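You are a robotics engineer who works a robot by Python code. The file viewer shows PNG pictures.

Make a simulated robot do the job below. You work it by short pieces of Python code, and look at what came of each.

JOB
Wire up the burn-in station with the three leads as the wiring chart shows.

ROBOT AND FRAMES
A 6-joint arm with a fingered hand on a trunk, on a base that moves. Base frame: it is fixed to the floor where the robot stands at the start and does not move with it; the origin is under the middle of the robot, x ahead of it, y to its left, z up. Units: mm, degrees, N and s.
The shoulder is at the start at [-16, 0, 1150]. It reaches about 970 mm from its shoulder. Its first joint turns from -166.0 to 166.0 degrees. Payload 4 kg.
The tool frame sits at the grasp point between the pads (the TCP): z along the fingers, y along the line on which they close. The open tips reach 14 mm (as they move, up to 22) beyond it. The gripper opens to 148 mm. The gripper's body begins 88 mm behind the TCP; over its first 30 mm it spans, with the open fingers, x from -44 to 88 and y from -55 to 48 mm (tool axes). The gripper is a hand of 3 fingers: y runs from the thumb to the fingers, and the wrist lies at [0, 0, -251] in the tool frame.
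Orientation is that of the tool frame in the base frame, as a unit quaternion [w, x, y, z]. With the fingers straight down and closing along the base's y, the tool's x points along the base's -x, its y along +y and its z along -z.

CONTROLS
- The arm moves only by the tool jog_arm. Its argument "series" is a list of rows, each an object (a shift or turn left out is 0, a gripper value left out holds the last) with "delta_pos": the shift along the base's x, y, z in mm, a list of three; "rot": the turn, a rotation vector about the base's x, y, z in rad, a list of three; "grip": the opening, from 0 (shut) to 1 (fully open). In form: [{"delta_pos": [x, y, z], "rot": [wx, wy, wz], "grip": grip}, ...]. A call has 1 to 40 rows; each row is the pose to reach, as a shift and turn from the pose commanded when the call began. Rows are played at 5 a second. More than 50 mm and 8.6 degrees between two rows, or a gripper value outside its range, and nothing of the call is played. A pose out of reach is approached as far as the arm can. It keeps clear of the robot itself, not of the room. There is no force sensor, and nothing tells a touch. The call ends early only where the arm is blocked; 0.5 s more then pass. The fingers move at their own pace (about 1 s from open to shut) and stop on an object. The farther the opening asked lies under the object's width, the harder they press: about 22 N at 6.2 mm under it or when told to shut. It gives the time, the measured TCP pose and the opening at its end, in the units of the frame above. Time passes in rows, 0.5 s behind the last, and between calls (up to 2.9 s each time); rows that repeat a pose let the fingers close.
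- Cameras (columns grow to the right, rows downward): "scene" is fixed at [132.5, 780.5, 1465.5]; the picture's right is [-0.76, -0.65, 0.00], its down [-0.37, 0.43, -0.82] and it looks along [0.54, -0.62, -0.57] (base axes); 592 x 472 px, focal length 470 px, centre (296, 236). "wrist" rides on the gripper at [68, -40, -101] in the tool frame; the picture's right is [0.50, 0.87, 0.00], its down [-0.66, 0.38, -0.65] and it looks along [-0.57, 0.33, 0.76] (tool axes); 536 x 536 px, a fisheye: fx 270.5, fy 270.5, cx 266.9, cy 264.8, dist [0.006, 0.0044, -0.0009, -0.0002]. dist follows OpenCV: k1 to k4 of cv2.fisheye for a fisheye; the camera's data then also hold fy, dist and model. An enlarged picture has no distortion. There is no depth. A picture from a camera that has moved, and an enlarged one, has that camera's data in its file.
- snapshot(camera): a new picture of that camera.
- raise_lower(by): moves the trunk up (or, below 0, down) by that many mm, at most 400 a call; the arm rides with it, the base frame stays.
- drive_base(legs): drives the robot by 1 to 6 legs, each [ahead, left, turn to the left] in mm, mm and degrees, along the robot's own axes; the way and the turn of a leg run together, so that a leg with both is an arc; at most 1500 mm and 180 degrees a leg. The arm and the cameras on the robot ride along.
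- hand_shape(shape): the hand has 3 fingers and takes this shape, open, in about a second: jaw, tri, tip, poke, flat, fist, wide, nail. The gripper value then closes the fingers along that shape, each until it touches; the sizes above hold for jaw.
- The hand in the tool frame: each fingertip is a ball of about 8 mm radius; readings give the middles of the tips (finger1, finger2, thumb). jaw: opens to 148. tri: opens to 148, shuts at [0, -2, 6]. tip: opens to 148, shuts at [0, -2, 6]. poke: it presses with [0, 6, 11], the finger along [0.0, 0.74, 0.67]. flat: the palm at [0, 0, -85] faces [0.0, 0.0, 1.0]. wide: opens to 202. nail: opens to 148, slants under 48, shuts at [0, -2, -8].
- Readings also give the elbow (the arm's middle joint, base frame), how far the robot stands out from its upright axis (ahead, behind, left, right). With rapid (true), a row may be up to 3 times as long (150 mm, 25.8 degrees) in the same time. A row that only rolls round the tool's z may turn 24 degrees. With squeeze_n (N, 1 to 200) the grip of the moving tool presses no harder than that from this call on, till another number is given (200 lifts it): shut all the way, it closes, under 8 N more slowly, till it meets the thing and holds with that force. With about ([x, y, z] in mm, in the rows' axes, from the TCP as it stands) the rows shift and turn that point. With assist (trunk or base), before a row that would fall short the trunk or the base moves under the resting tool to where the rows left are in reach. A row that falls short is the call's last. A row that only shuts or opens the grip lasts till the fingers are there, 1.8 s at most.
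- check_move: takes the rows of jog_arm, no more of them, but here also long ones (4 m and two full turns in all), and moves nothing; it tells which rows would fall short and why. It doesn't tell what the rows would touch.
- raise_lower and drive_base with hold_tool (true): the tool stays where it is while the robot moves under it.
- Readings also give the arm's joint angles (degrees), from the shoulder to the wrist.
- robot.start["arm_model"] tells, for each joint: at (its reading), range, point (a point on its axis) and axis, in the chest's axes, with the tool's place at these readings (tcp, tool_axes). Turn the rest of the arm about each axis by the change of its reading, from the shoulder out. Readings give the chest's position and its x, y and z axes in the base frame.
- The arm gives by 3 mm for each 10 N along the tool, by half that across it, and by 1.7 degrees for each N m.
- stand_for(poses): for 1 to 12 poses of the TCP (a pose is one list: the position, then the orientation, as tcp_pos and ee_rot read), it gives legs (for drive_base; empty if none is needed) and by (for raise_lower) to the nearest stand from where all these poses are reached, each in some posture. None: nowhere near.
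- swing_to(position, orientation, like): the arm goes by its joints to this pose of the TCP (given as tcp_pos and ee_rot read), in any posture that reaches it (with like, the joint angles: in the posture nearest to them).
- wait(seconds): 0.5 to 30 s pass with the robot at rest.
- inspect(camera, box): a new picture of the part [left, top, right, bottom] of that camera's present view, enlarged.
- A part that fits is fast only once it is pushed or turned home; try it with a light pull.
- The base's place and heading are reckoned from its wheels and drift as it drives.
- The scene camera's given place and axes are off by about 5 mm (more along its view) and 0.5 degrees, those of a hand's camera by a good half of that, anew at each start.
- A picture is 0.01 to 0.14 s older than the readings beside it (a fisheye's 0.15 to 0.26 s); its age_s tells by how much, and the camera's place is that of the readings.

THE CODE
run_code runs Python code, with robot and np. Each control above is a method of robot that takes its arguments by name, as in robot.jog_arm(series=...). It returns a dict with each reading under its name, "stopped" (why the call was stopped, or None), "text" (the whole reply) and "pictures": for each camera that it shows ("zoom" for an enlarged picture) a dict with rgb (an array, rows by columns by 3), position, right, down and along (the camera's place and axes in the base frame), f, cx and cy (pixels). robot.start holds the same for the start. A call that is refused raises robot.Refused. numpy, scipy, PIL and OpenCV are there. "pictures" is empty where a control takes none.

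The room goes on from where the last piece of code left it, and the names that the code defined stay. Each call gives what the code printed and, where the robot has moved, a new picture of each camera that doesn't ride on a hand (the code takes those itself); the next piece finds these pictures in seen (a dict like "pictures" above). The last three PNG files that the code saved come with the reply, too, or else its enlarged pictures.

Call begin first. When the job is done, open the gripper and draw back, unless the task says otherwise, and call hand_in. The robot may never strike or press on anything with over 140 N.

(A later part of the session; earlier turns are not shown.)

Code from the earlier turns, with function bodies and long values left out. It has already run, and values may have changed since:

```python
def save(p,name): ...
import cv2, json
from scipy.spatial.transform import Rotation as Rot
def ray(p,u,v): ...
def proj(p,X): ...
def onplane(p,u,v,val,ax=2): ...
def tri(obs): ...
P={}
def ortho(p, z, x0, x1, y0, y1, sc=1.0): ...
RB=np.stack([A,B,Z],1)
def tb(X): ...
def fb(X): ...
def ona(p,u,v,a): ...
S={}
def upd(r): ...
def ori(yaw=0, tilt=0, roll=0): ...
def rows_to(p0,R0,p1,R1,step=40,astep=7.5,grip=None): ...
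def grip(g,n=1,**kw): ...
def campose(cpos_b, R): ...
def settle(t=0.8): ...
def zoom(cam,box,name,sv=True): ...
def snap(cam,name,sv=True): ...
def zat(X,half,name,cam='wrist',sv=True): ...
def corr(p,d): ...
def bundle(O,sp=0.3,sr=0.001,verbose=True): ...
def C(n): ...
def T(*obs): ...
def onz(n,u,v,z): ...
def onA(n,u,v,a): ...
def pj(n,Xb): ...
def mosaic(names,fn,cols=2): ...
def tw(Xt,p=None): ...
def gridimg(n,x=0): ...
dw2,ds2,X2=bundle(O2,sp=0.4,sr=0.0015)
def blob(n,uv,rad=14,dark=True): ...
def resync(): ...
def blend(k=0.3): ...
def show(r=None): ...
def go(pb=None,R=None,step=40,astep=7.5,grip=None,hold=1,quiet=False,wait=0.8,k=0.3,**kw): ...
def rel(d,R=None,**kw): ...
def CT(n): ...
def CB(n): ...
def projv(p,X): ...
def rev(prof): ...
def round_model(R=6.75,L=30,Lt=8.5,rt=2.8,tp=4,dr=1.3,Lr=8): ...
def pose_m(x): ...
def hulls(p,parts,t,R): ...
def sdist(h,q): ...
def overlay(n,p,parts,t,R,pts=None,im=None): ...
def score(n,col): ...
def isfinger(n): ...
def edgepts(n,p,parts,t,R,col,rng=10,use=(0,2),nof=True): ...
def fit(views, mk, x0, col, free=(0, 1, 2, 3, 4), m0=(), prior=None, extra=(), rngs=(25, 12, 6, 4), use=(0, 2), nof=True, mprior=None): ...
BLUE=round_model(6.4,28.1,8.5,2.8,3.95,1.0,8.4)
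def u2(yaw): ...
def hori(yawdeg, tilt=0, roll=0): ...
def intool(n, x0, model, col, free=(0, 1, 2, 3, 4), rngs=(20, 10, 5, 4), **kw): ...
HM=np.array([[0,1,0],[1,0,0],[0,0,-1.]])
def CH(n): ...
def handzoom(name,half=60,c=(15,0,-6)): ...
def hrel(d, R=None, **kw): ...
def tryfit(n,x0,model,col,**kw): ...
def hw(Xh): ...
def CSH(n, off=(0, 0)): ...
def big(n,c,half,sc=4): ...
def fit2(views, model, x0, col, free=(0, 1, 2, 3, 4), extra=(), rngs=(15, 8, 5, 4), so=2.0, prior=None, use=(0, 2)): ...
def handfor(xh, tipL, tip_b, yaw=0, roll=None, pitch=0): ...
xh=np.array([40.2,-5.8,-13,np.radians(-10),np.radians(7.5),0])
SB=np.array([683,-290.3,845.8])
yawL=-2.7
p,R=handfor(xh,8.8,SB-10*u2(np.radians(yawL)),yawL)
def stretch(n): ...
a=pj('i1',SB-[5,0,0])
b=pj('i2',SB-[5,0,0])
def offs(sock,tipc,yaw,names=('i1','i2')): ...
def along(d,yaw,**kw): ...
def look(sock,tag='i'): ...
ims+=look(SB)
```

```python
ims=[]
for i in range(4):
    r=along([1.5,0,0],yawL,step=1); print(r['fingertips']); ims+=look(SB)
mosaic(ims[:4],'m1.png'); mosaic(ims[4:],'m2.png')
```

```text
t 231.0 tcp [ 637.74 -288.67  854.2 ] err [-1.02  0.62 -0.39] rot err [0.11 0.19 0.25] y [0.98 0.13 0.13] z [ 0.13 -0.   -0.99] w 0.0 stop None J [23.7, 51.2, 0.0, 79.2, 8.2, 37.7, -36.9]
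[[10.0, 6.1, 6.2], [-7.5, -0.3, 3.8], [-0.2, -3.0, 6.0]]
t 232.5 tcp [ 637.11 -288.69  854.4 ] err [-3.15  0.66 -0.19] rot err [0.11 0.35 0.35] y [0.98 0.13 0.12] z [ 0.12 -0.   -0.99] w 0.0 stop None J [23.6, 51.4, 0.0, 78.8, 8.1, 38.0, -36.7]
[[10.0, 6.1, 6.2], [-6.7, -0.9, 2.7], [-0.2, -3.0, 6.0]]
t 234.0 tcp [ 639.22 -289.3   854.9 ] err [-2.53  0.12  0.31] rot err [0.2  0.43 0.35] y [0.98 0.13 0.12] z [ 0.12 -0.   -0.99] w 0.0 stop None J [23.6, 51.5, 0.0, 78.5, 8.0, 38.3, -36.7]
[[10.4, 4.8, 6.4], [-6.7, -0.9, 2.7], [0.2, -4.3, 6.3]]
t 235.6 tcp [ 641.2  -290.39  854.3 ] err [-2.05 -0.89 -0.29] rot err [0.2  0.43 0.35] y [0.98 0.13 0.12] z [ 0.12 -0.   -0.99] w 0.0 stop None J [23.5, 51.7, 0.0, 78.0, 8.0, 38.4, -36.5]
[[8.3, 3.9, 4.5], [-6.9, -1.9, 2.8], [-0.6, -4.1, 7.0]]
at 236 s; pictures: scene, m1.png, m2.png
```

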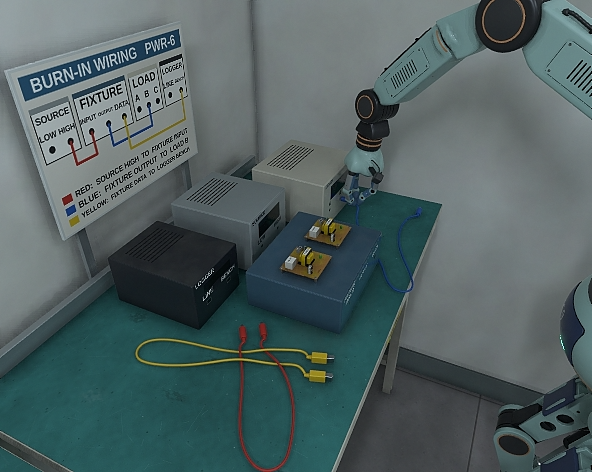

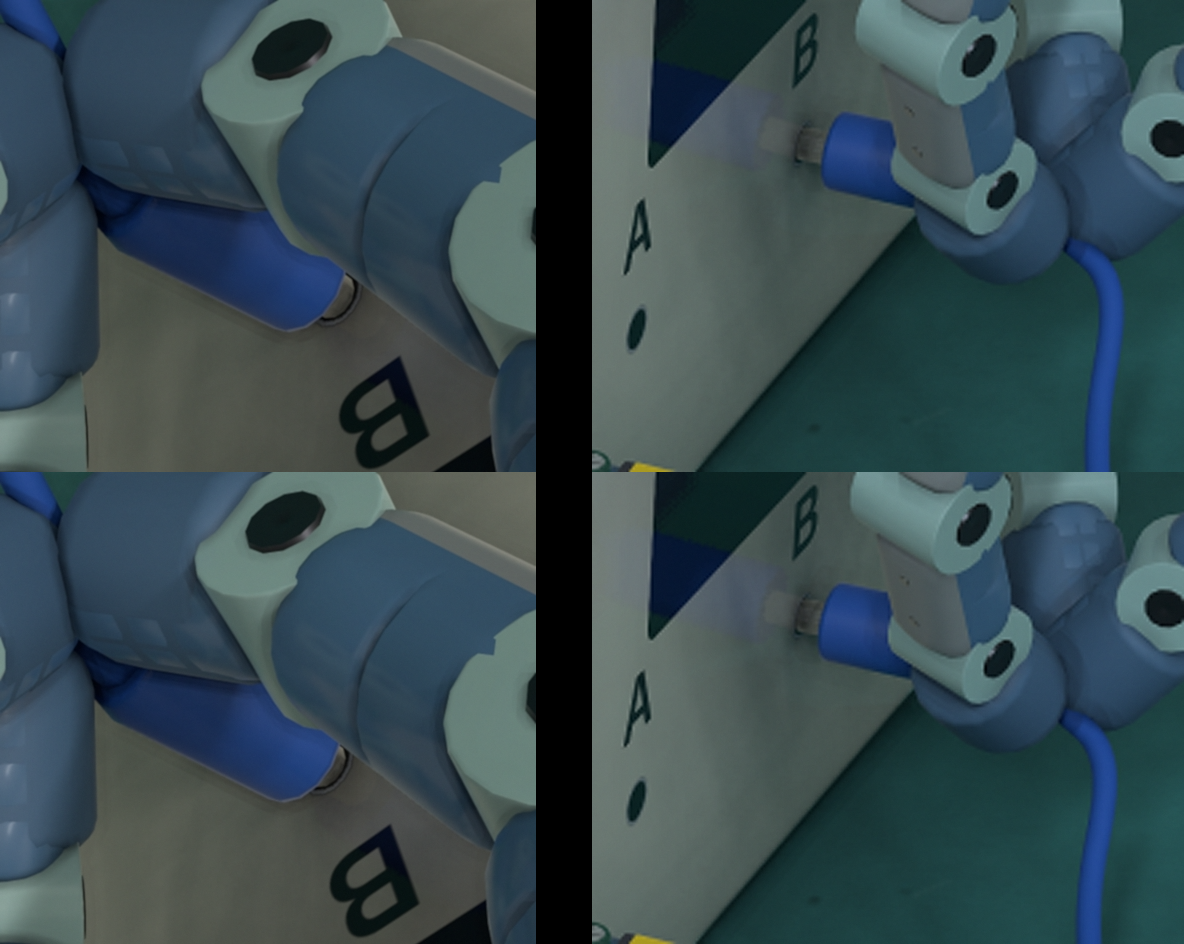

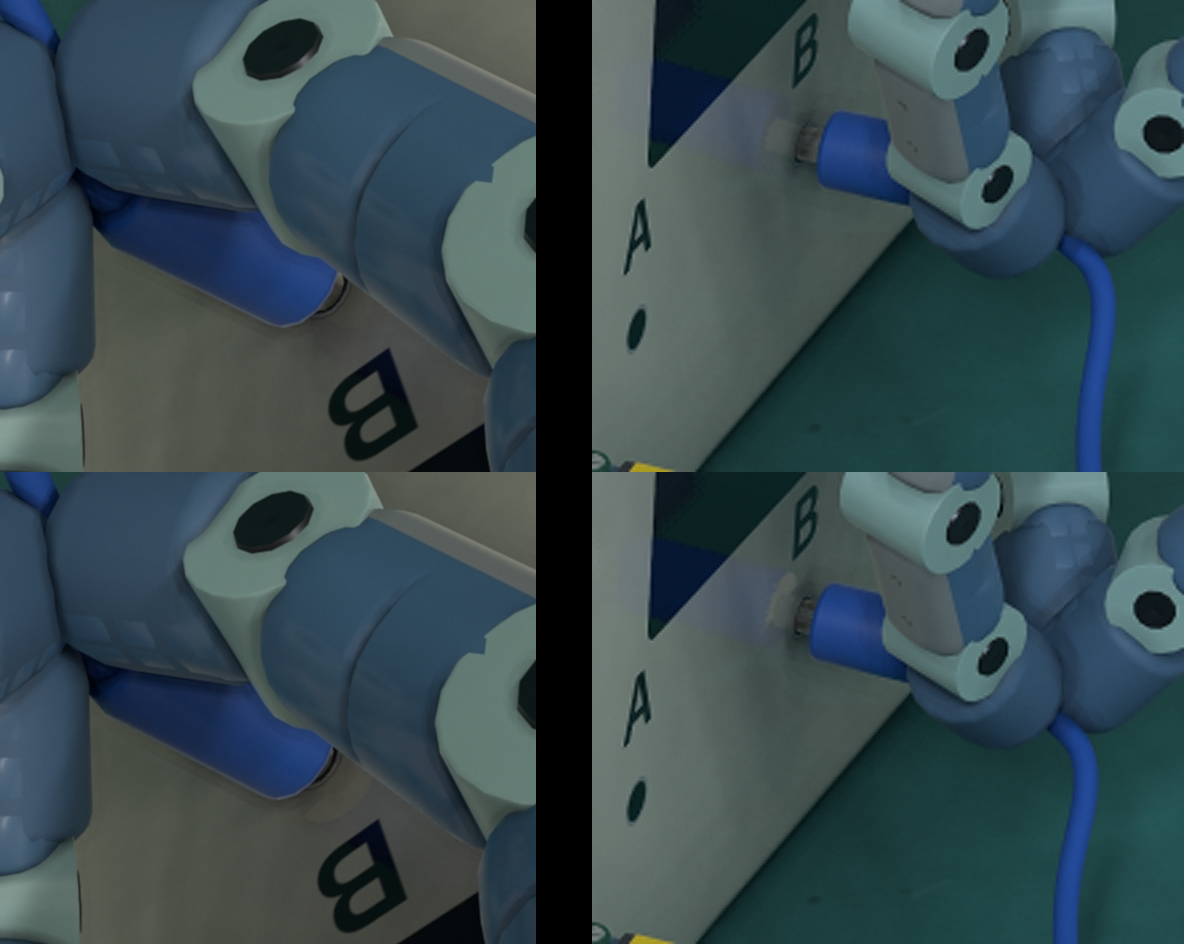

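```python
def front(n,col):
    sc=score(n,col); m=(sc>0.05).astype(np.uint8); k,lab,st,_=cv2.connectedComponentsWithStats(m); return m
def edge_u(n,col,v,u0,u1):
    sc=score(n,col)[v-2:v+3].mean(0); i=u0+np.argmax(sc[u0:u1]>0.05); return i-(sc[i]-.05)/(sc[i]-sc[i-1]+1e-9)
print(edge_u('i2','blue',155,195,280))
ims=[]
for i in range(4):
    r=along([1.5,0,0],yawL,step=1); print(r['fingertips']); ims+=look(SB); print(edge_u('i2','blue',155,195,280))
    if tb(S['p']-S['cp'])[0]<-5.5: break
mosaic(ims[:4],'m1.png'); mosaic(ims[-4:],'m2.png')
```

```text
218.37993919849396
t 238.1 tcp [ 640.98 -289.7   854.5 ] err [-3.77 -0.13 -0.09] rot err [0.27 0.34 0.36] y [0.98 0.13 0.12] z [ 0.12 -0.   -0.99] w 0.0 stop None J [23.5, 51.9, 0.0, 77.6, 7.9, 38.7, -36.5]
[[8.4, 3.3, 4.1], [-6.2, -1.3, 3.3], [0.0, -4.0, 6.9]]
209.44138342142105
t 239.8 tcp [ 643.31 -289.54  855.3 ] err [-2.93  0.1   0.71] rot err [0.2  0.43 0.35] y [0.98 0.13 0.12] z [ 0.12 -0.   -0.99] w 0.0 stop None J [23.5, 52.1, 0.0, 77.2, 7.9, 38.9, -36.4]
[[8.4, 3.3, 4.1], [-6.2, -1.3, 3.3], [0.0, -4.0, 6.9]]
207.02883183956146
t 241.3 tcp [ 644.23 -291.05  853.1 ] err [-3.51 -1.34 -1.49] rot err [0.2  0.43 0.35] y [0.98 0.13 0.12] z [ 0.12 -0.   -0.99] w 0.0 stop None J [23.4, 52.2, 0.0, 76.9, 7.8, 39.1, -36.3]
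[[7.7, 3.5, 4.0], [-5.2, -0.8, 2.8], [0.0, -4.0, 6.9]]
201.10947901010513
t 242.8 tcp [ 645.61 -289.88  853.9 ] err [-3.63 -0.11 -0.69] rot err [0.04 0.44 0.24] y [0.98 0.13 0.12] z [ 0.12 -0.   -0.99] w 0.0 stop None J [23.3, 52.4, 0.0, 76.6, 7.7, 39.4, -36.1]
[[7.7, 3.5, 4.0], [-6.8, -1.1, 2.9], [-0.6, -5.3, 7.1]]
197.4921025633812
at 243 s; pictures: scene, m1.png, m2.png
```

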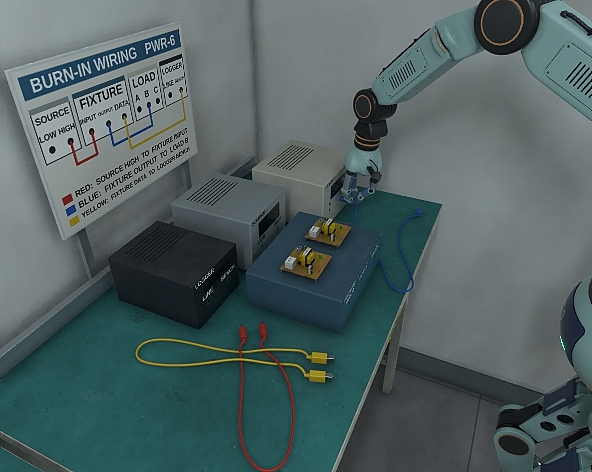

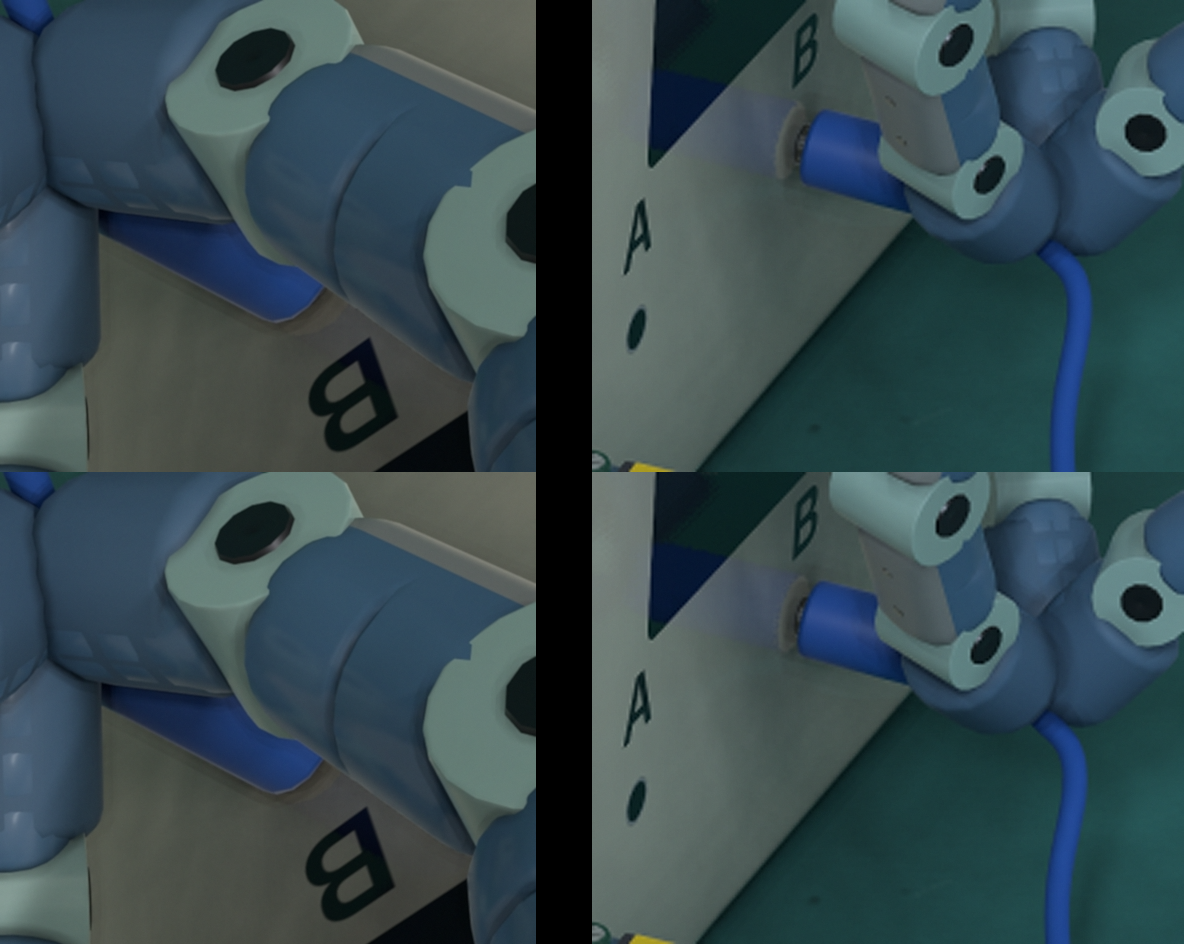

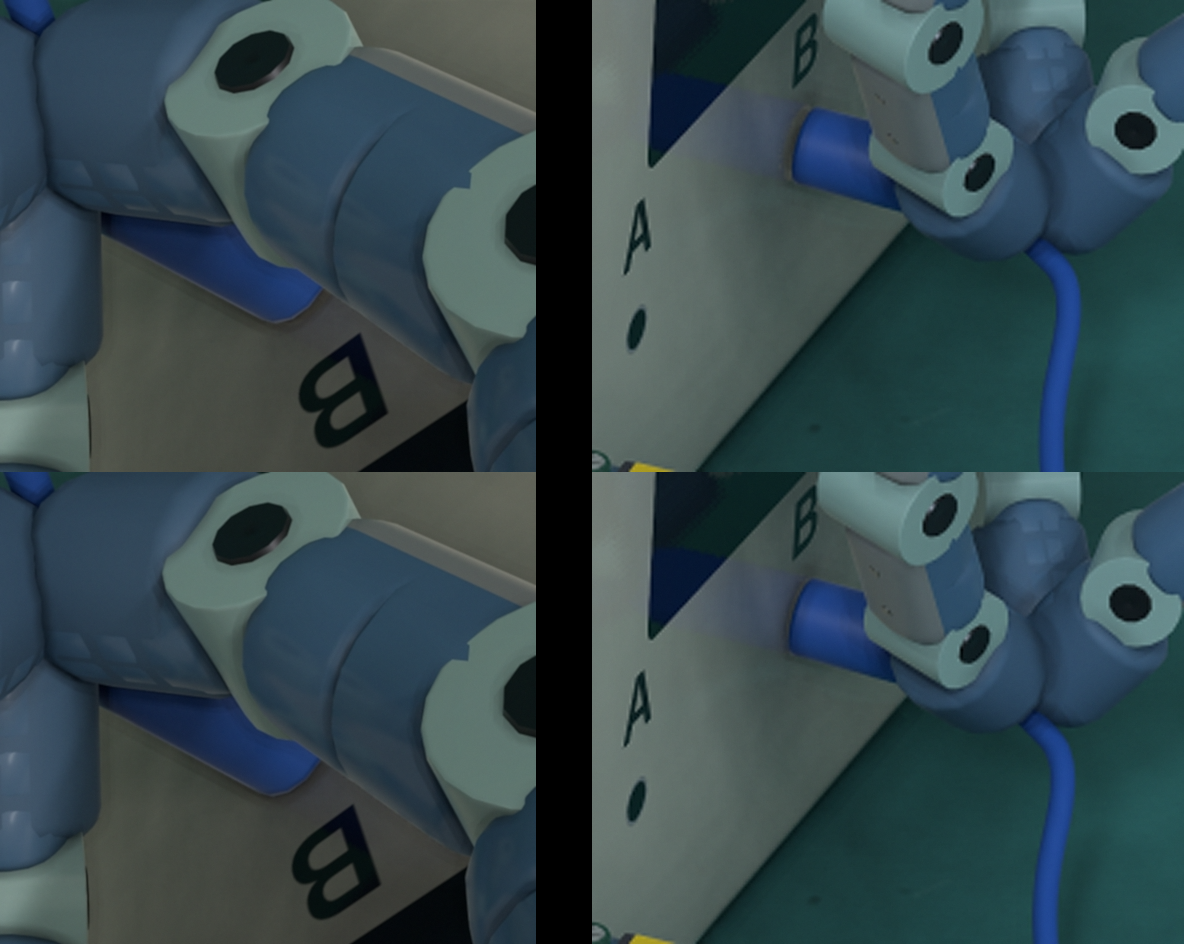

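```python
ims=[]
r=along([1.5,0,0],yawL,step=1); ims+=look(SB); print(edge_u('i2','blue',155,185,280))
r=along([-7,0,-0.5],yawL,step=1.5); print(r['fingertips']); ims+=look(SB); print(edge_u('i2','blue',155,185,280))
mosaic(ims,'m1.png'); ims=[]
r=grip(20/148,2); r=settle(.5); print(r['width'],r['fingertips']); ims+=look(SB); print(edge_u('i2','blue',155,185,280))
r=along([-6,0,0],yawL,step=2,grip=26/148); r=rel([-8,0,30],step=5); ims+=look(SB); print(edge_u('i2','blue',155,185,280))
mosaic(ims,'m2.png')
```

```text
t 244.3 tcp [ 645.44 -289.73  854.  ] err [-5.3   0.12 -0.59] rot err [0.13 0.52 0.25] y [0.98 0.13 0.12] z [ 0.12 -0.   -0.99] w 0.0 stop None J [23.3, 52.6, 0.0, 76.2, 7.6, 39.7, -36.0]
196.9300791695714
t 246.8 tcp [ 643.31 -290.27  854.6 ] err [-0.43 -0.75  0.51] rot err [0.1  0.19 0.35] y [0.98 0.13 0.13] z [ 0.13 -0.   -0.99] w 0.0 stop None J [23.4, 51.9, 0.0, 77.6, 8.0, 38.5, -36.5]
[[6.5, 3.8, 4.9], [-6.8, 1.0, 3.7], [0.1, -2.5, 6.2]]
197.7300691306591
21.0 [[16.1, 9.4, 6.4], [-16.0, 9.0, 5.6], [0.3, -18.4, 5.7]]
197.57468327879906
t 250.1 tcp [ 638.18 -290.04  853.3 ] err [ 0.42 -0.8  -0.79] rot err [0.18 0.1  0.35] y [0.98 0.13 0.13] z [ 0.13 -0.   -0.99] w 26.2 stop None J [23.7, 51.4, 0.0, 79.0, 8.3, 37.6, -37.0]
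t 252.7 tcp [ 629.36 -289.59  883.2 ] err [-0.4  -0.36 -0.89] rot err [0.18 0.1  0.35] y [0.98 0.13 0.13] z [ 0.13 -0.   -0.99] w 26.2 stop None J [24.1, 47.2, 0.0, 81.8, 8.2, 39.0, -37.2]
197.60709097981453
at 253 s; pictures: scene, m1.png, m2.png
```

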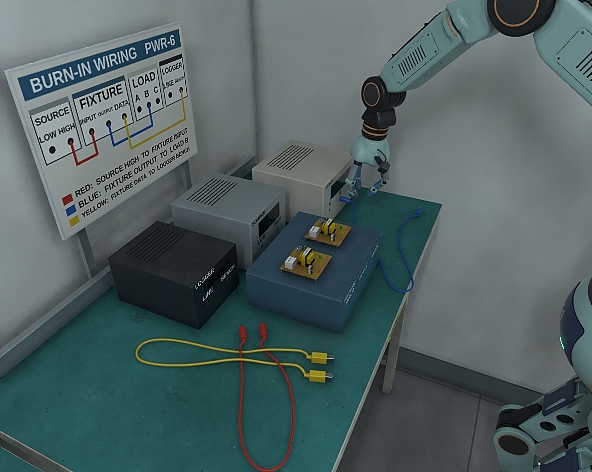

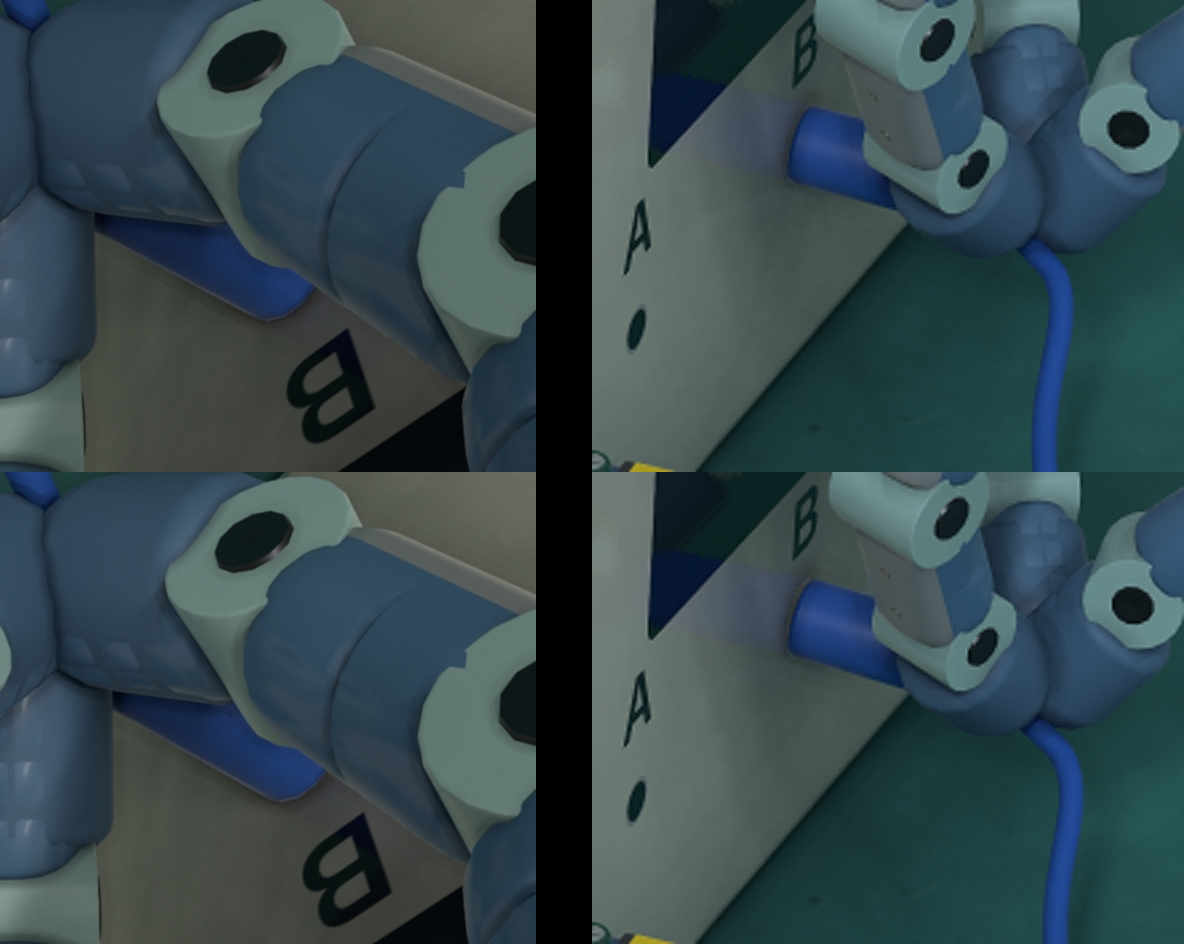

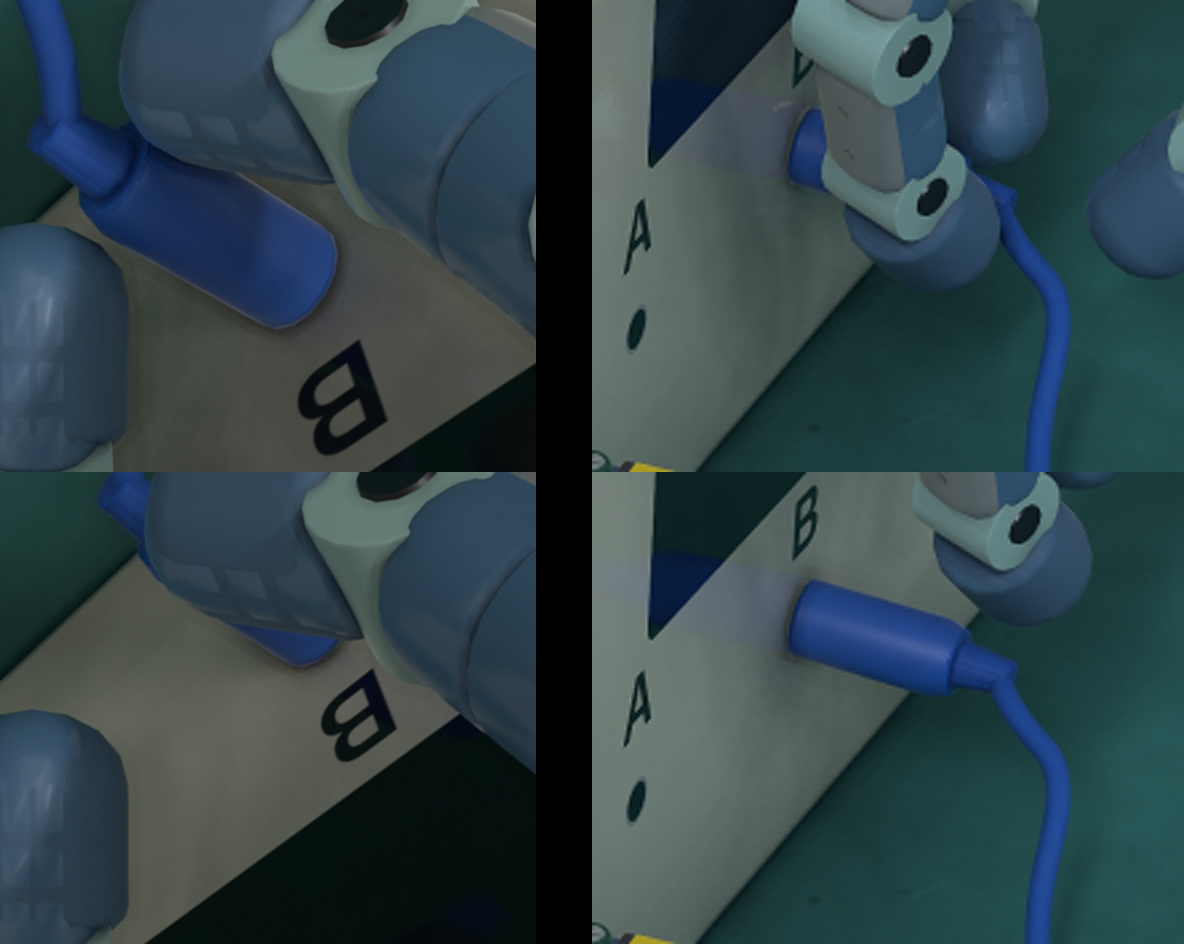

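```python
go([590,-300,930],hori(20),step=20)
upd(robot.hand_shape(shape='jaw')); settle(.5)
zat(SB-[15,0,0],42,'q1',sv=False); zat(SB-[15,0,0],14,'q2','scene',False)
x0=[682.6,-290.2,845.7,np.radians(-2.7),np.radians(-3),0]
x,m,i1=fit([('q1',CB('q1'))],lambda:BLUE,x0,'blue',free=(0,1,2,3,4),prior={2:(845.7,.3)})
x,m,i2=fit([('q1',CB('q1')),('q2',CB('q2'))],lambda:BLUE,x,'blue',free=(0,1,2,3,4),rngs=(12,8,6))
mosaic(i1+i2,'m1.png')
```

```text
t 254.9 tcp [ 590.03 -301.93  928.5 ] err [ 0.03 -1.93 -1.5 ] rot err [ 0.08 -0.08 -0.26] y [0.94 0.34 0.  ] z [ 0.  0. -1.] w 26.2 stop None J [25.7, 42.5, 0.0, 82.0, 3.4, 50.2, -47.3]
fit pos [ 684.92 -290.18  843.41] ypr [-0.39 -6.43  0.  ] m [] n [99] mad 0.32 sd [0.47 0.12 0.5  0.25 1.  ]
fit pos [ 682.75 -289.7   845.55] ypr [-0.93 -3.93  0.  ] m [] n [98, 50] mad 0.61 sd [0.08 0.08 0.1  0.22 0.29]
at 256 s; pictures: scene, m1.png
```

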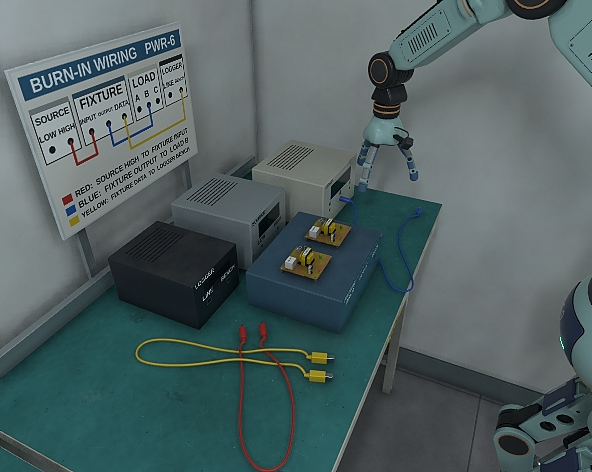

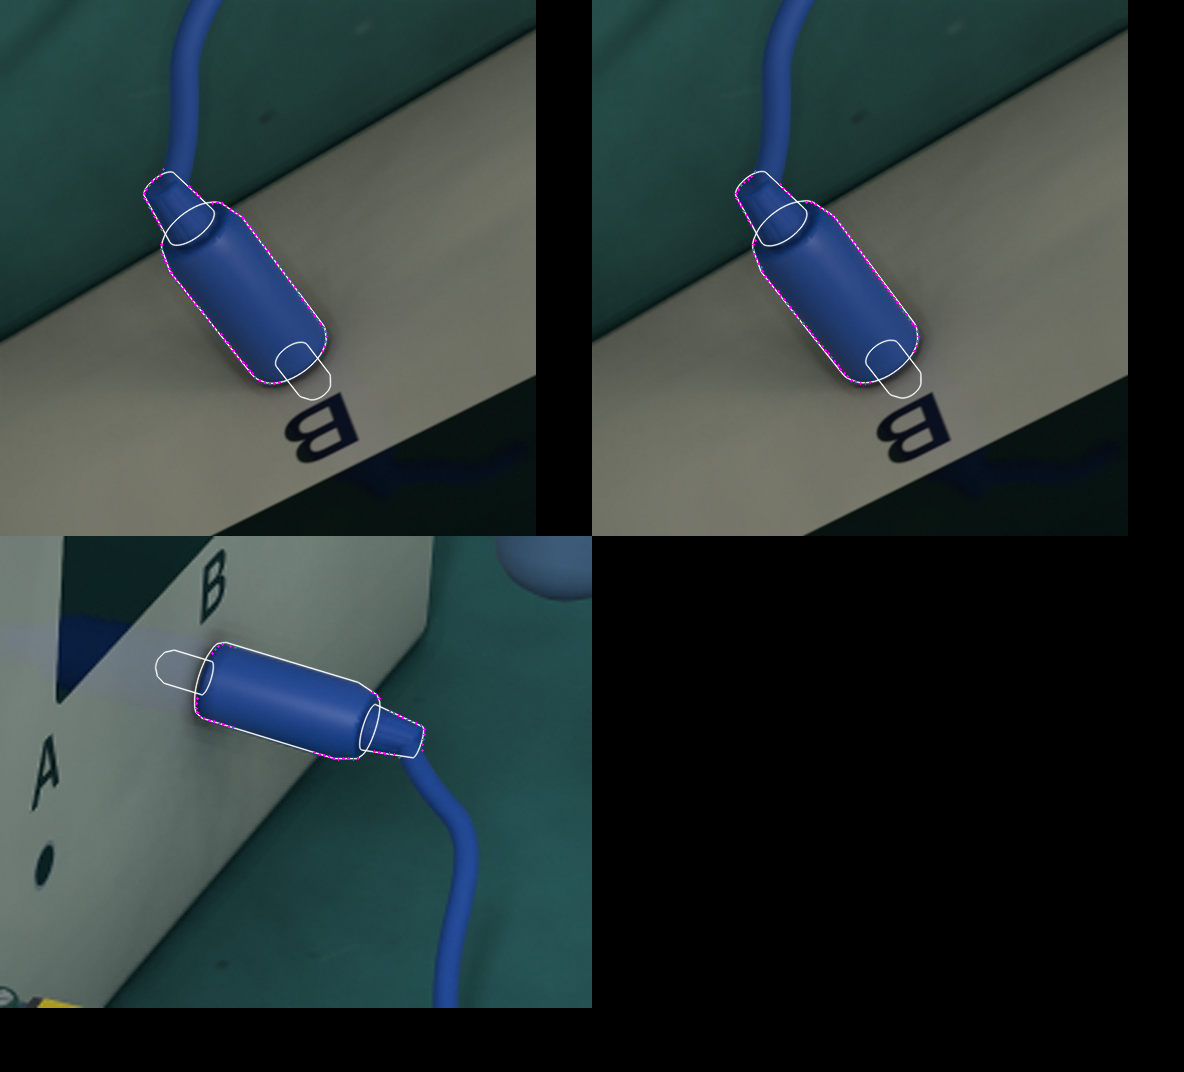

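```python
go([520,-100,1040],hori(0))
r=upd(robot.drive_base(legs=[[70,0,0]])); r=settle(1); resync(); print(r['text'])
go([600,-40,1040],hori(60),wait=1.2)
snap('wrist','w6'); zat([620,-10,890],95,'k1')
for k in ['s1','s2','s3','s4','L1','L2','HIGH','LOW','BENCH']: print(k,pj('k1',X2[k]))
```

```text
t 259.0 tcp [ 519.58  -98.85 1038.7 ] err [-0.42  1.15 -1.3 ] rot err [-0.02 -0.16 -0.15] y [ 1. -0.  0.] z [ 0. -0. -1.] w 147.6 stop None J [6.7, 16.5, 0.0, 107.3, 0.9, 50.1, -6.9]
clock: 261.3
tcp_pos: [594.6, 67.8, 1039.3]
ee_rot: [0.001, 0.603, 0.798, 0.001]
width: 147.6
shape: jaw
fingertips: [[71.7, 40.4, 6.0], [-70.4, 41.4, 5.8], [0.2, -82.1, 5.9]]
joint angles: [6.7, 16.5, 0.0, 107.3, 0.9, 50.1, -6.9]
elbow: [308.0, 22.7, 1482.9]
trunk travel left (down, up): [-297.0, 20.0]
robot x, y, heading: [147.4, -10.2, 16.5]
stands out: [503.0, 260.0, 344.0, 260.0]
chest position: [103.5, -21.7, 1152.8]
chest axes: [[0.955, 0.278, -0.1032], [-0.2795, 0.9602, 0.0], [0.0991, 0.0288, 0.9947]]
t 264.8 tcp [ 598.01  -41.54 1039.9 ] err [-1.99 -1.54 -0.1 ] rot err [ 0.15  0.06 -0.14] y [0.5  0.86 0.  ] z [-0.  0. -1.] w 147.6 stop None J [-0.7, 17.5, 0.0, 105.5, 0.0, 51.1, -59.1]
s1 [ 21.87 261.2 ]
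s2 [203.44 261.47]
s3 [312.59 260.13]
s4 [493.11 259.03]
L1 [ 55.48 302.74]
L2 [337.09 301.13]
HIGH [ 81.94 516.21]
LOW [205.21 514.72]
BENCH [400.79 520.05]
at 265 s; pictures: scene, w6.png, k1.png
```

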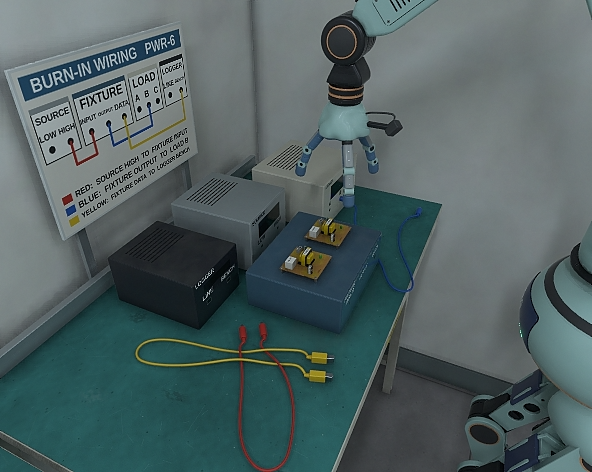

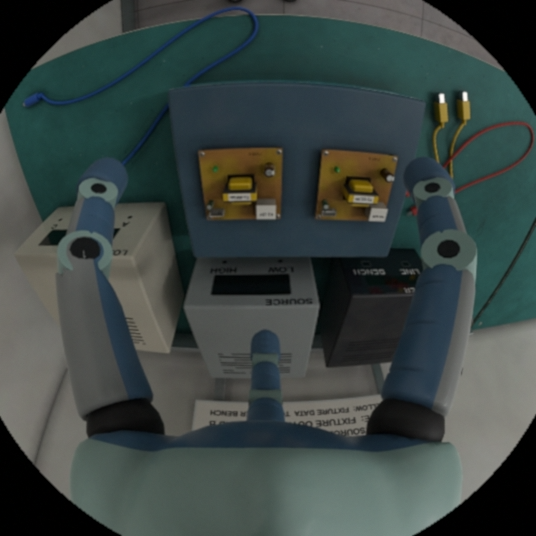

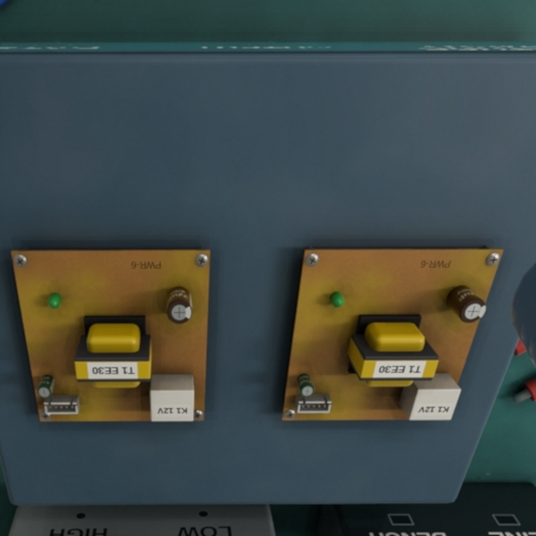

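```python
for u,v in [(240,9),(255,22),(200,72),(170,105),(35,100),(100,88),(180,38),(300,15)]: print((u,v),onz('w6',u,v,803))
for u,v in [(12,504),(455,502)]: print('back top',onz('k1',u,v,885))
for u,v in [(10,54),(520,52)]: print('front top',onz('k1',u,v,885))
Rp=hori(0,-18)
def tcp_for(pt_b,tool_pt,R): return np.array(pt_b,float)-RB.T@R@np.array(tool_pt,float)
p=tcp_for([740,-6,874],[0,41,6],Rp); print(p)
go(p+[0,0,110],Rp)
go(p+[0,0,40],Rp,step=15)
for t in S['r']['fingertips']: print(tb(tw(t)))
zat([735,-6,900],55,'s1','scene'); snap('wrist','w7')
```

```text
(240, 9) [436.28 -68.43 803.  ]
(255, 22) [453.55 -52.   803.  ]
(200, 72) [ 511.55 -116.62  803.  ]
(170, 105) [ 548.76 -157.5   803.  ]
(35, 100) [ 492.07 -372.99  803.  ]
(100, 88) [ 507.6  -252.51  803.  ]
(180, 38) [ 465.39 -138.06  803.  ]
(300, 15) [443.48  -2.24 803.  ]
back top [ 723.66 -129.83  885.  ]
back top [723.85 118.26 885.  ]
front top [526.39 -95.29 885.  ]
front top [526.02  79.12 885.  ]
[702.86  -6.   892.38]
t 268.0 tcp [ 702.31   -5.08 1002.6 ] err [-0.55  0.92  0.22] rot err [-0.08  0.09  0.06] y [ 0.95  0.   -0.31] z [-0.31 -0.   -0.95] w 147.6 stop None J [-3.5, 48.0, 0.0, 58.9, 0.7, 85.3, 3.6]
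t 270.3 tcp [702.59  -7.35 933.3 ] err [-0.27 -1.35  0.92] rot err [-0.08  0.09  0.06] y [ 0.95  0.   -0.31] z [-0.31 -0.   -0.95] w 147.6 stop None J [-3.4, 53.0, 0.0, 61.0, 0.7, 78.1, 3.4]
[739.05  64.37 914.96]
[740.22 -77.73 915.03]
[622.72  -7.21 953.18]
at 270 s; pictures: scene, s1.png, w7.png
```

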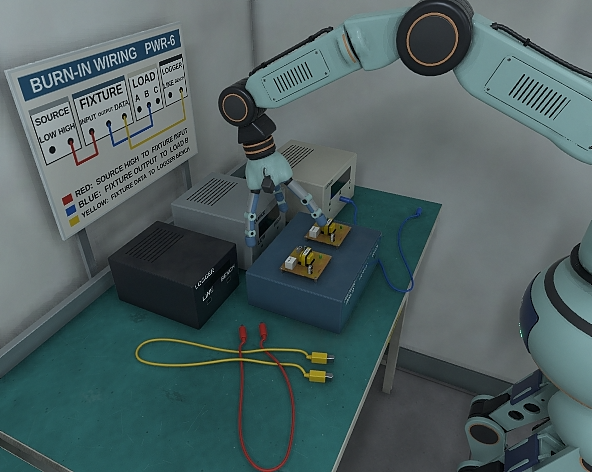

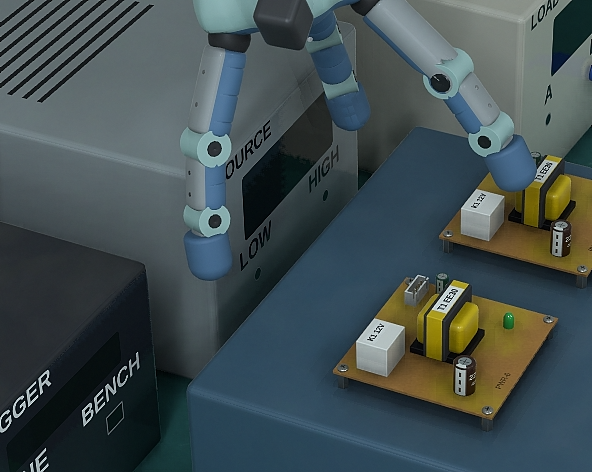

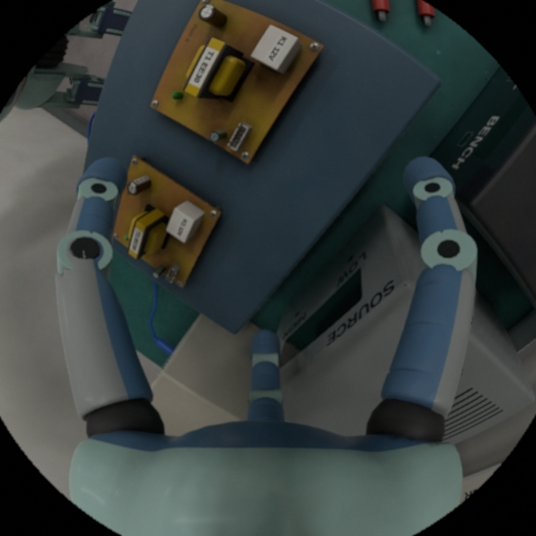

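```python
go(p,Rp,step=8,k=0)
zoom('scene',[270,210,370,290],'f0',False)
def fshift(n0,n1):
    a=np.asarray(P[n0]['rgb']).astype(np.float32).mean(2); b=np.asarray(P[n1]['rgb']).astype(np.float32).mean(2)
    t=a[300:380,150:330]; r=cv2.matchTemplate(b,t,cv2.TM_CCOEFF_NORMED); _,mx,_,l=cv2.minMaxLoc(r); return (l[0]-150,l[1]-300,round(mx,2))
for i in range(10):
    r=rel([-2,0,0],step=2,wait=.5,quiet=True); zoom('scene',[270,210,370,290],'f1',False)
    e=tb(S['p']-S['cp']); sh=fshift('f0','f1'); print(i,e,sh,r['fingertips'])
    if e[0]>6 or abs(sh[0])>8: break
mosaic(['f0','f1'],'m1.png')
```

```text
t 272.6 tcp [701.8   -6.49 892.3 ] err [-1.06 -0.49 -0.08] rot err [-0.08  0.09  0.06] y [ 0.95  0.   -0.31] z [-0.31 -0.   -0.95] w 147.6 stop None J [-3.5, 56.4, 0.0, 61.2, 0.7, 74.5, 3.4]
0 [-0.81  1.05  0.02] (0, 0, 1.0) [[71.7, 40.4, 6.0], [-70.4, 41.4, 5.8], [0.2, -82.1, 5.9]]
1 [-1.38 -1.02  0.22] (0, 0, 1.0) [[71.7, 40.4, 6.0], [-70.4, 41.4, 5.8], [0.2, -82.1, 5.9]]
2 [ 0.29 -0.72 -0.08] (0, 0, 1.0) [[72.4, 42.4, 5.7], [-70.4, 41.4, 5.8], [0.2, -82.1, 5.9]]
3 [-0.14 -0.86  0.02] (0, 0, 1.0) [[71.7, 42.2, 5.8], [-70.3, 41.6, 5.0], [0.2, -82.1, 5.9]]
4 [ 1.46 -1.16 -0.28] (0, 0, 1.0) [[71.0, 41.7, 6.3], [-70.4, 42.4, 6.3], [0.2, -82.1, 5.9]]
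5 [ 3.17 -1.08 -0.28] (0, 0, 1.0) [[71.0, 41.7, 6.3], [-71.0, 41.8, 5.2], [0.2, -82.1, 5.9]]
6 [ 7.19 -0.2   1.02] (0, 0, 1.0) [[71.0, 41.7, 6.3], [-70.7, 42.0, 6.2], [0.2, -82.1, 5.9]]
at 282 s; pictures: scene, m1.png
```

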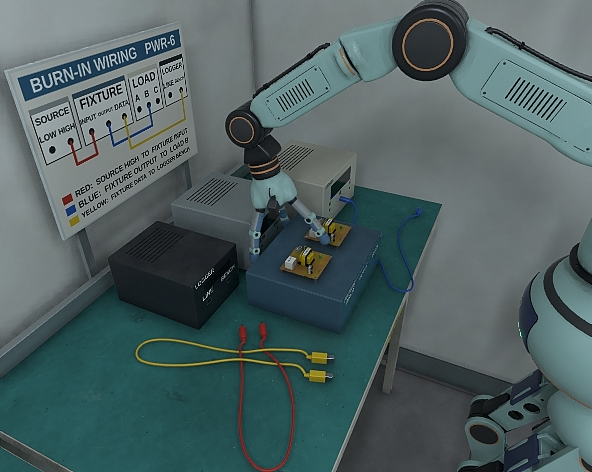

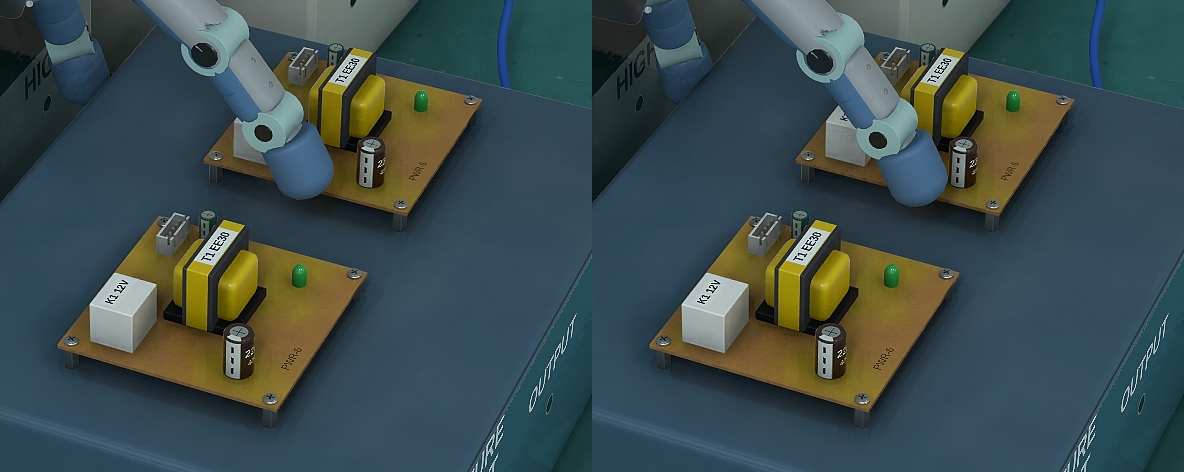

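```python
def subshift(n0,n1,box):
    a=np.asarray(P[n0]['rgb']).astype(np.float32).mean(2); b=np.asarray(P[n1]['rgb']).astype(np.float32).mean(2)
    a=cv2.GaussianBlur(a,(0,0),1);b=cv2.GaussianBlur(b,(0,0),1)
    l,t,r,bt=box; m=np.zeros(a.shape,np.uint8); m[t:bt,l:r]=255
    W=np.eye(2,3,dtype=np.float32); cc,W=cv2.findTransformECC(a,b,W,cv2.MOTION_TRANSLATION,(3,100,1e-7),m,1); return W[:,2]
np.set_printoptions(precision=3)
print('loaded',subshift('f0','f1',(60,240,370,420)),subshift('f0','f1',(490,330,590,470)))
show()
r=settle(1.0); zoom('scene',[270,210,370,290],'f2',False); show()
print('loaded later',subshift('f0','f2',(60,240,370,420)),subshift('f0','f2',(490,330,590,470)))
rel([11,0,0],step=3); zoom('scene',[270,210,370,290],'f3',False)
print('released',subshift('f0','f3',(60,240,370,420)),subshift('f0','f3',(490,330,590,470)))
np.set_printoptions(precision=2)
```

```text
loaded [0.004 0.021] [0.013 0.004]
t 282.4 tcp [696.055  -6.199 893.4  ] err [ 7.195 -0.199  1.024] rot err [-0.156 -0.56   0.146] y [ 0.954  0.002 -0.3  ] z [-0.3   -0.003 -0.954] w 148.1 stop None J [-3.5, 54.2, 0.0, 65.6, 0.7, 71.6, 3.3]
t 283.4 tcp [696.303  -6.062 893.2  ] err [ 7.442 -0.062  0.824] rot err [-0.088 -0.651  0.135] y [ 0.955  0.002 -0.298] z [-0.298 -0.002 -0.955] w 148.1 stop None J [-3.5, 54.2, 0.0, 65.5, 0.8, 71.6, 3.3]
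loaded later [0.019 0.016] [0.046 0.026]
t 285.7 tcp [700.148  -6.436 892.6  ] err [ 0.288 -0.436  0.224] rot err [-0.078  0.088  0.064] y [ 0.951  0.001 -0.31 ] z [-0.31  -0.002 -0.951] w 148.0 stop None J [-3.5, 55.9, 0.0, 62.2, 0.7, 74.0, 3.4]
released [0.051 0.026] [0.028 0.029]
at 286 s; pictures: scene, 564_zoom.png, 567_zoom.png
```

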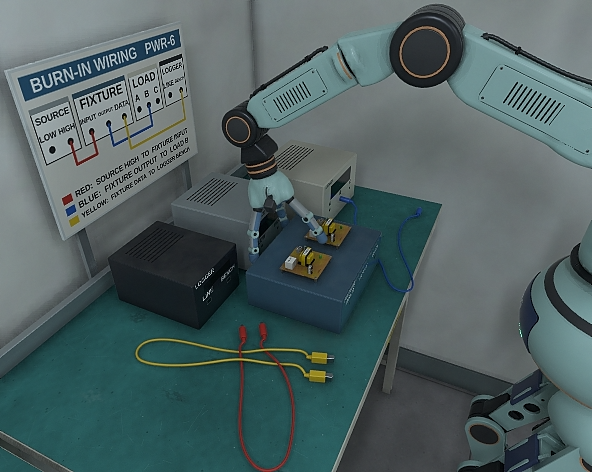

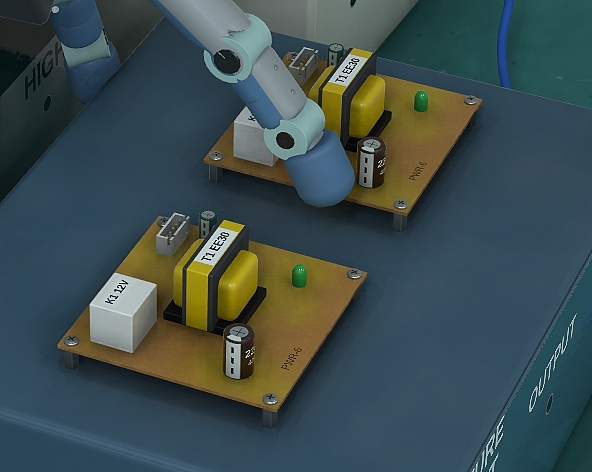

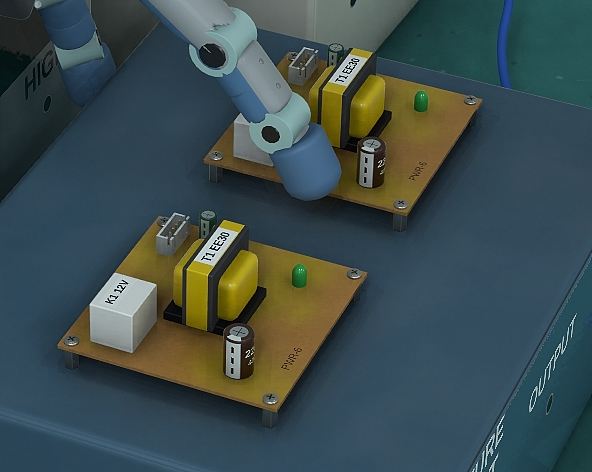

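```python
def avgzoom(name,box,n=8):
    L=[]
    for i in range(n):
        L.append(np.asarray(zoom('scene',box,name,False)['rgb']).astype(np.float32))
    print(name,'frame diff',np.abs(L[0]-L[1]).mean())
    P[name]['rgb']=np.mean(L,0)
np.set_printoptions(precision=3)
bx=[272,240,335,290]
avgzoom('f0',bx); avgzoom('f00',bx)
rel([-11,0,0],step=2); avgzoom('f1',bx); settle(8); avgzoom('f2',bx)
rel([11,0,0],step=3); avgzoom('f3',bx)
for n in ['f00','f1','f2','f3']: print(n,subshift('f0',n,(70,110,520,420)))
np.set_printoptions(precision=2)
save(P['f3'],'m1.png')
```

```text
f0 frame diff 0.8170999
f00 frame diff 0.8161074
t 288.4 tcp [694.97  -6.72 892.6 ] err [ 6.109 -0.72   0.224] rot err [-0.156 -0.56   0.146] y [ 0.954  0.002 -0.3  ] z [-0.3   -0.003 -0.954] w 148.0 stop None J [-3.6, 54.2, 0.0, 65.7, 0.7, 71.5, 3.5]
f1 frame diff 0.8161026
f2 frame diff 0.81869847
t 298.6 tcp [699.942  -6.793 892.1  ] err [ 0.081 -0.793 -0.276] rot err [-0.1   -0.07   0.067] y [ 0.951  0.001 -0.308] z [-0.308 -0.002 -0.951] w 147.4 stop None J [-3.5, 55.9, 0.0, 62.4, 0.7, 73.8, 3.4]
f3 frame diff 0.81795645
f00 [-0. -0.]
f1 [0.024 0.007]
f2 [0.117 0.057]
f3 [0.143 0.046]
at 299 s; pictures: scene, m1.png
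```

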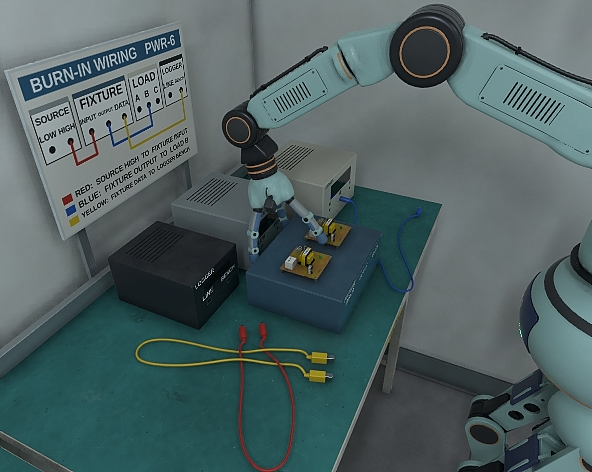

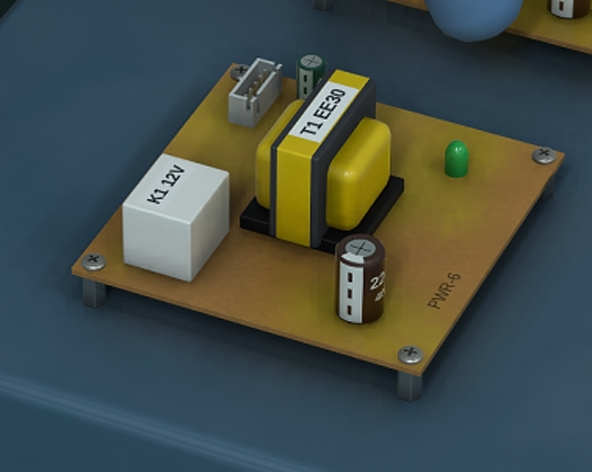

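```python
zoom('scene',bx,'f0',False)
rel([-11,0,0],step=2)
for i in range(8):
    r=rel([-1.5,0,0],step=2,wait=.5,quiet=True); zoom('scene',bx,'f1',False)
    a=np.asarray(P['f0']['rgb']).astype(np.float32).mean(2); b=np.asarray(P['f1']['rgb']).astype(np.float32).mean(2)
    _,mx,_,l=cv2.minMaxLoc(cv2.matchTemplate(b,a[120:340,120:420],cv2.TM_CCOEFF_NORMED)); sh=(l[0]-120,l[1]-120)
    e=tb(S['p']-S['cp']); print(i,e,sh,r['fingertips'],r['stopped'])
    if e[0]>12.5 or abs(sh[0])>12 or r['stopped']: break
rel([e[0]+2,0,0],step=3)
```

```text
t 301.3 tcp [694.67  -6.32 890.2 ] err [ 5.81 -0.32 -2.18] rot err [-0.16 -0.56  0.15] y [ 0.95  0.   -0.3 ] z [-0.3  -0.   -0.95] w 147.2 stop None J [-3.6, 54.3, 0.0, 65.5, 0.7, 71.7, 3.5]
0 [ 7.61 -0.72 -0.08] (0, 0) [[70.6, 41.9, 5.6], [-70.9, 41.9, 6.0], [0.2, -82.1, 5.9]] None
1 [ 8.97 -1.2  -0.58] (0, 0) [[71.4, 42.2, 4.8], [-70.9, 41.9, 6.0], [0.2, -82.1, 5.9]] None
2 [10.58 -0.82 -0.58] (0, 0) [[71.2, 41.9, 5.6], [-71.8, 42.3, 6.7], [0.2, -82.1, 5.9]] None
3 [11.94 -0.57 -0.58] (0, 0) [[71.2, 41.9, 5.6], [-72.0, 42.1, 5.2], [0.2, -82.1, 5.9]] None
4 [ 9.12 -0.78 -1.68] (34, 9) [[70.8, 37.9, 5.6], [-71.8, 38.1, 6.1], [0.2, -82.1, 5.9]] None
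t 310.0 tcp [693.21  -5.59 891.9 ] err [ 0.73  0.41 -0.48] rot err [-0.03  0.   -0.11] y [ 0.95 -0.   -0.31] z [-0.31 -0.   -0.95] w 147.6 stop None J [-3.5, 54.8, 0.0, 64.6, 0.7, 72.6, 3.5]
at 310 s; pictures: scene, 626_zoom.png, 629_zoom.png, 632_zoom.png
```

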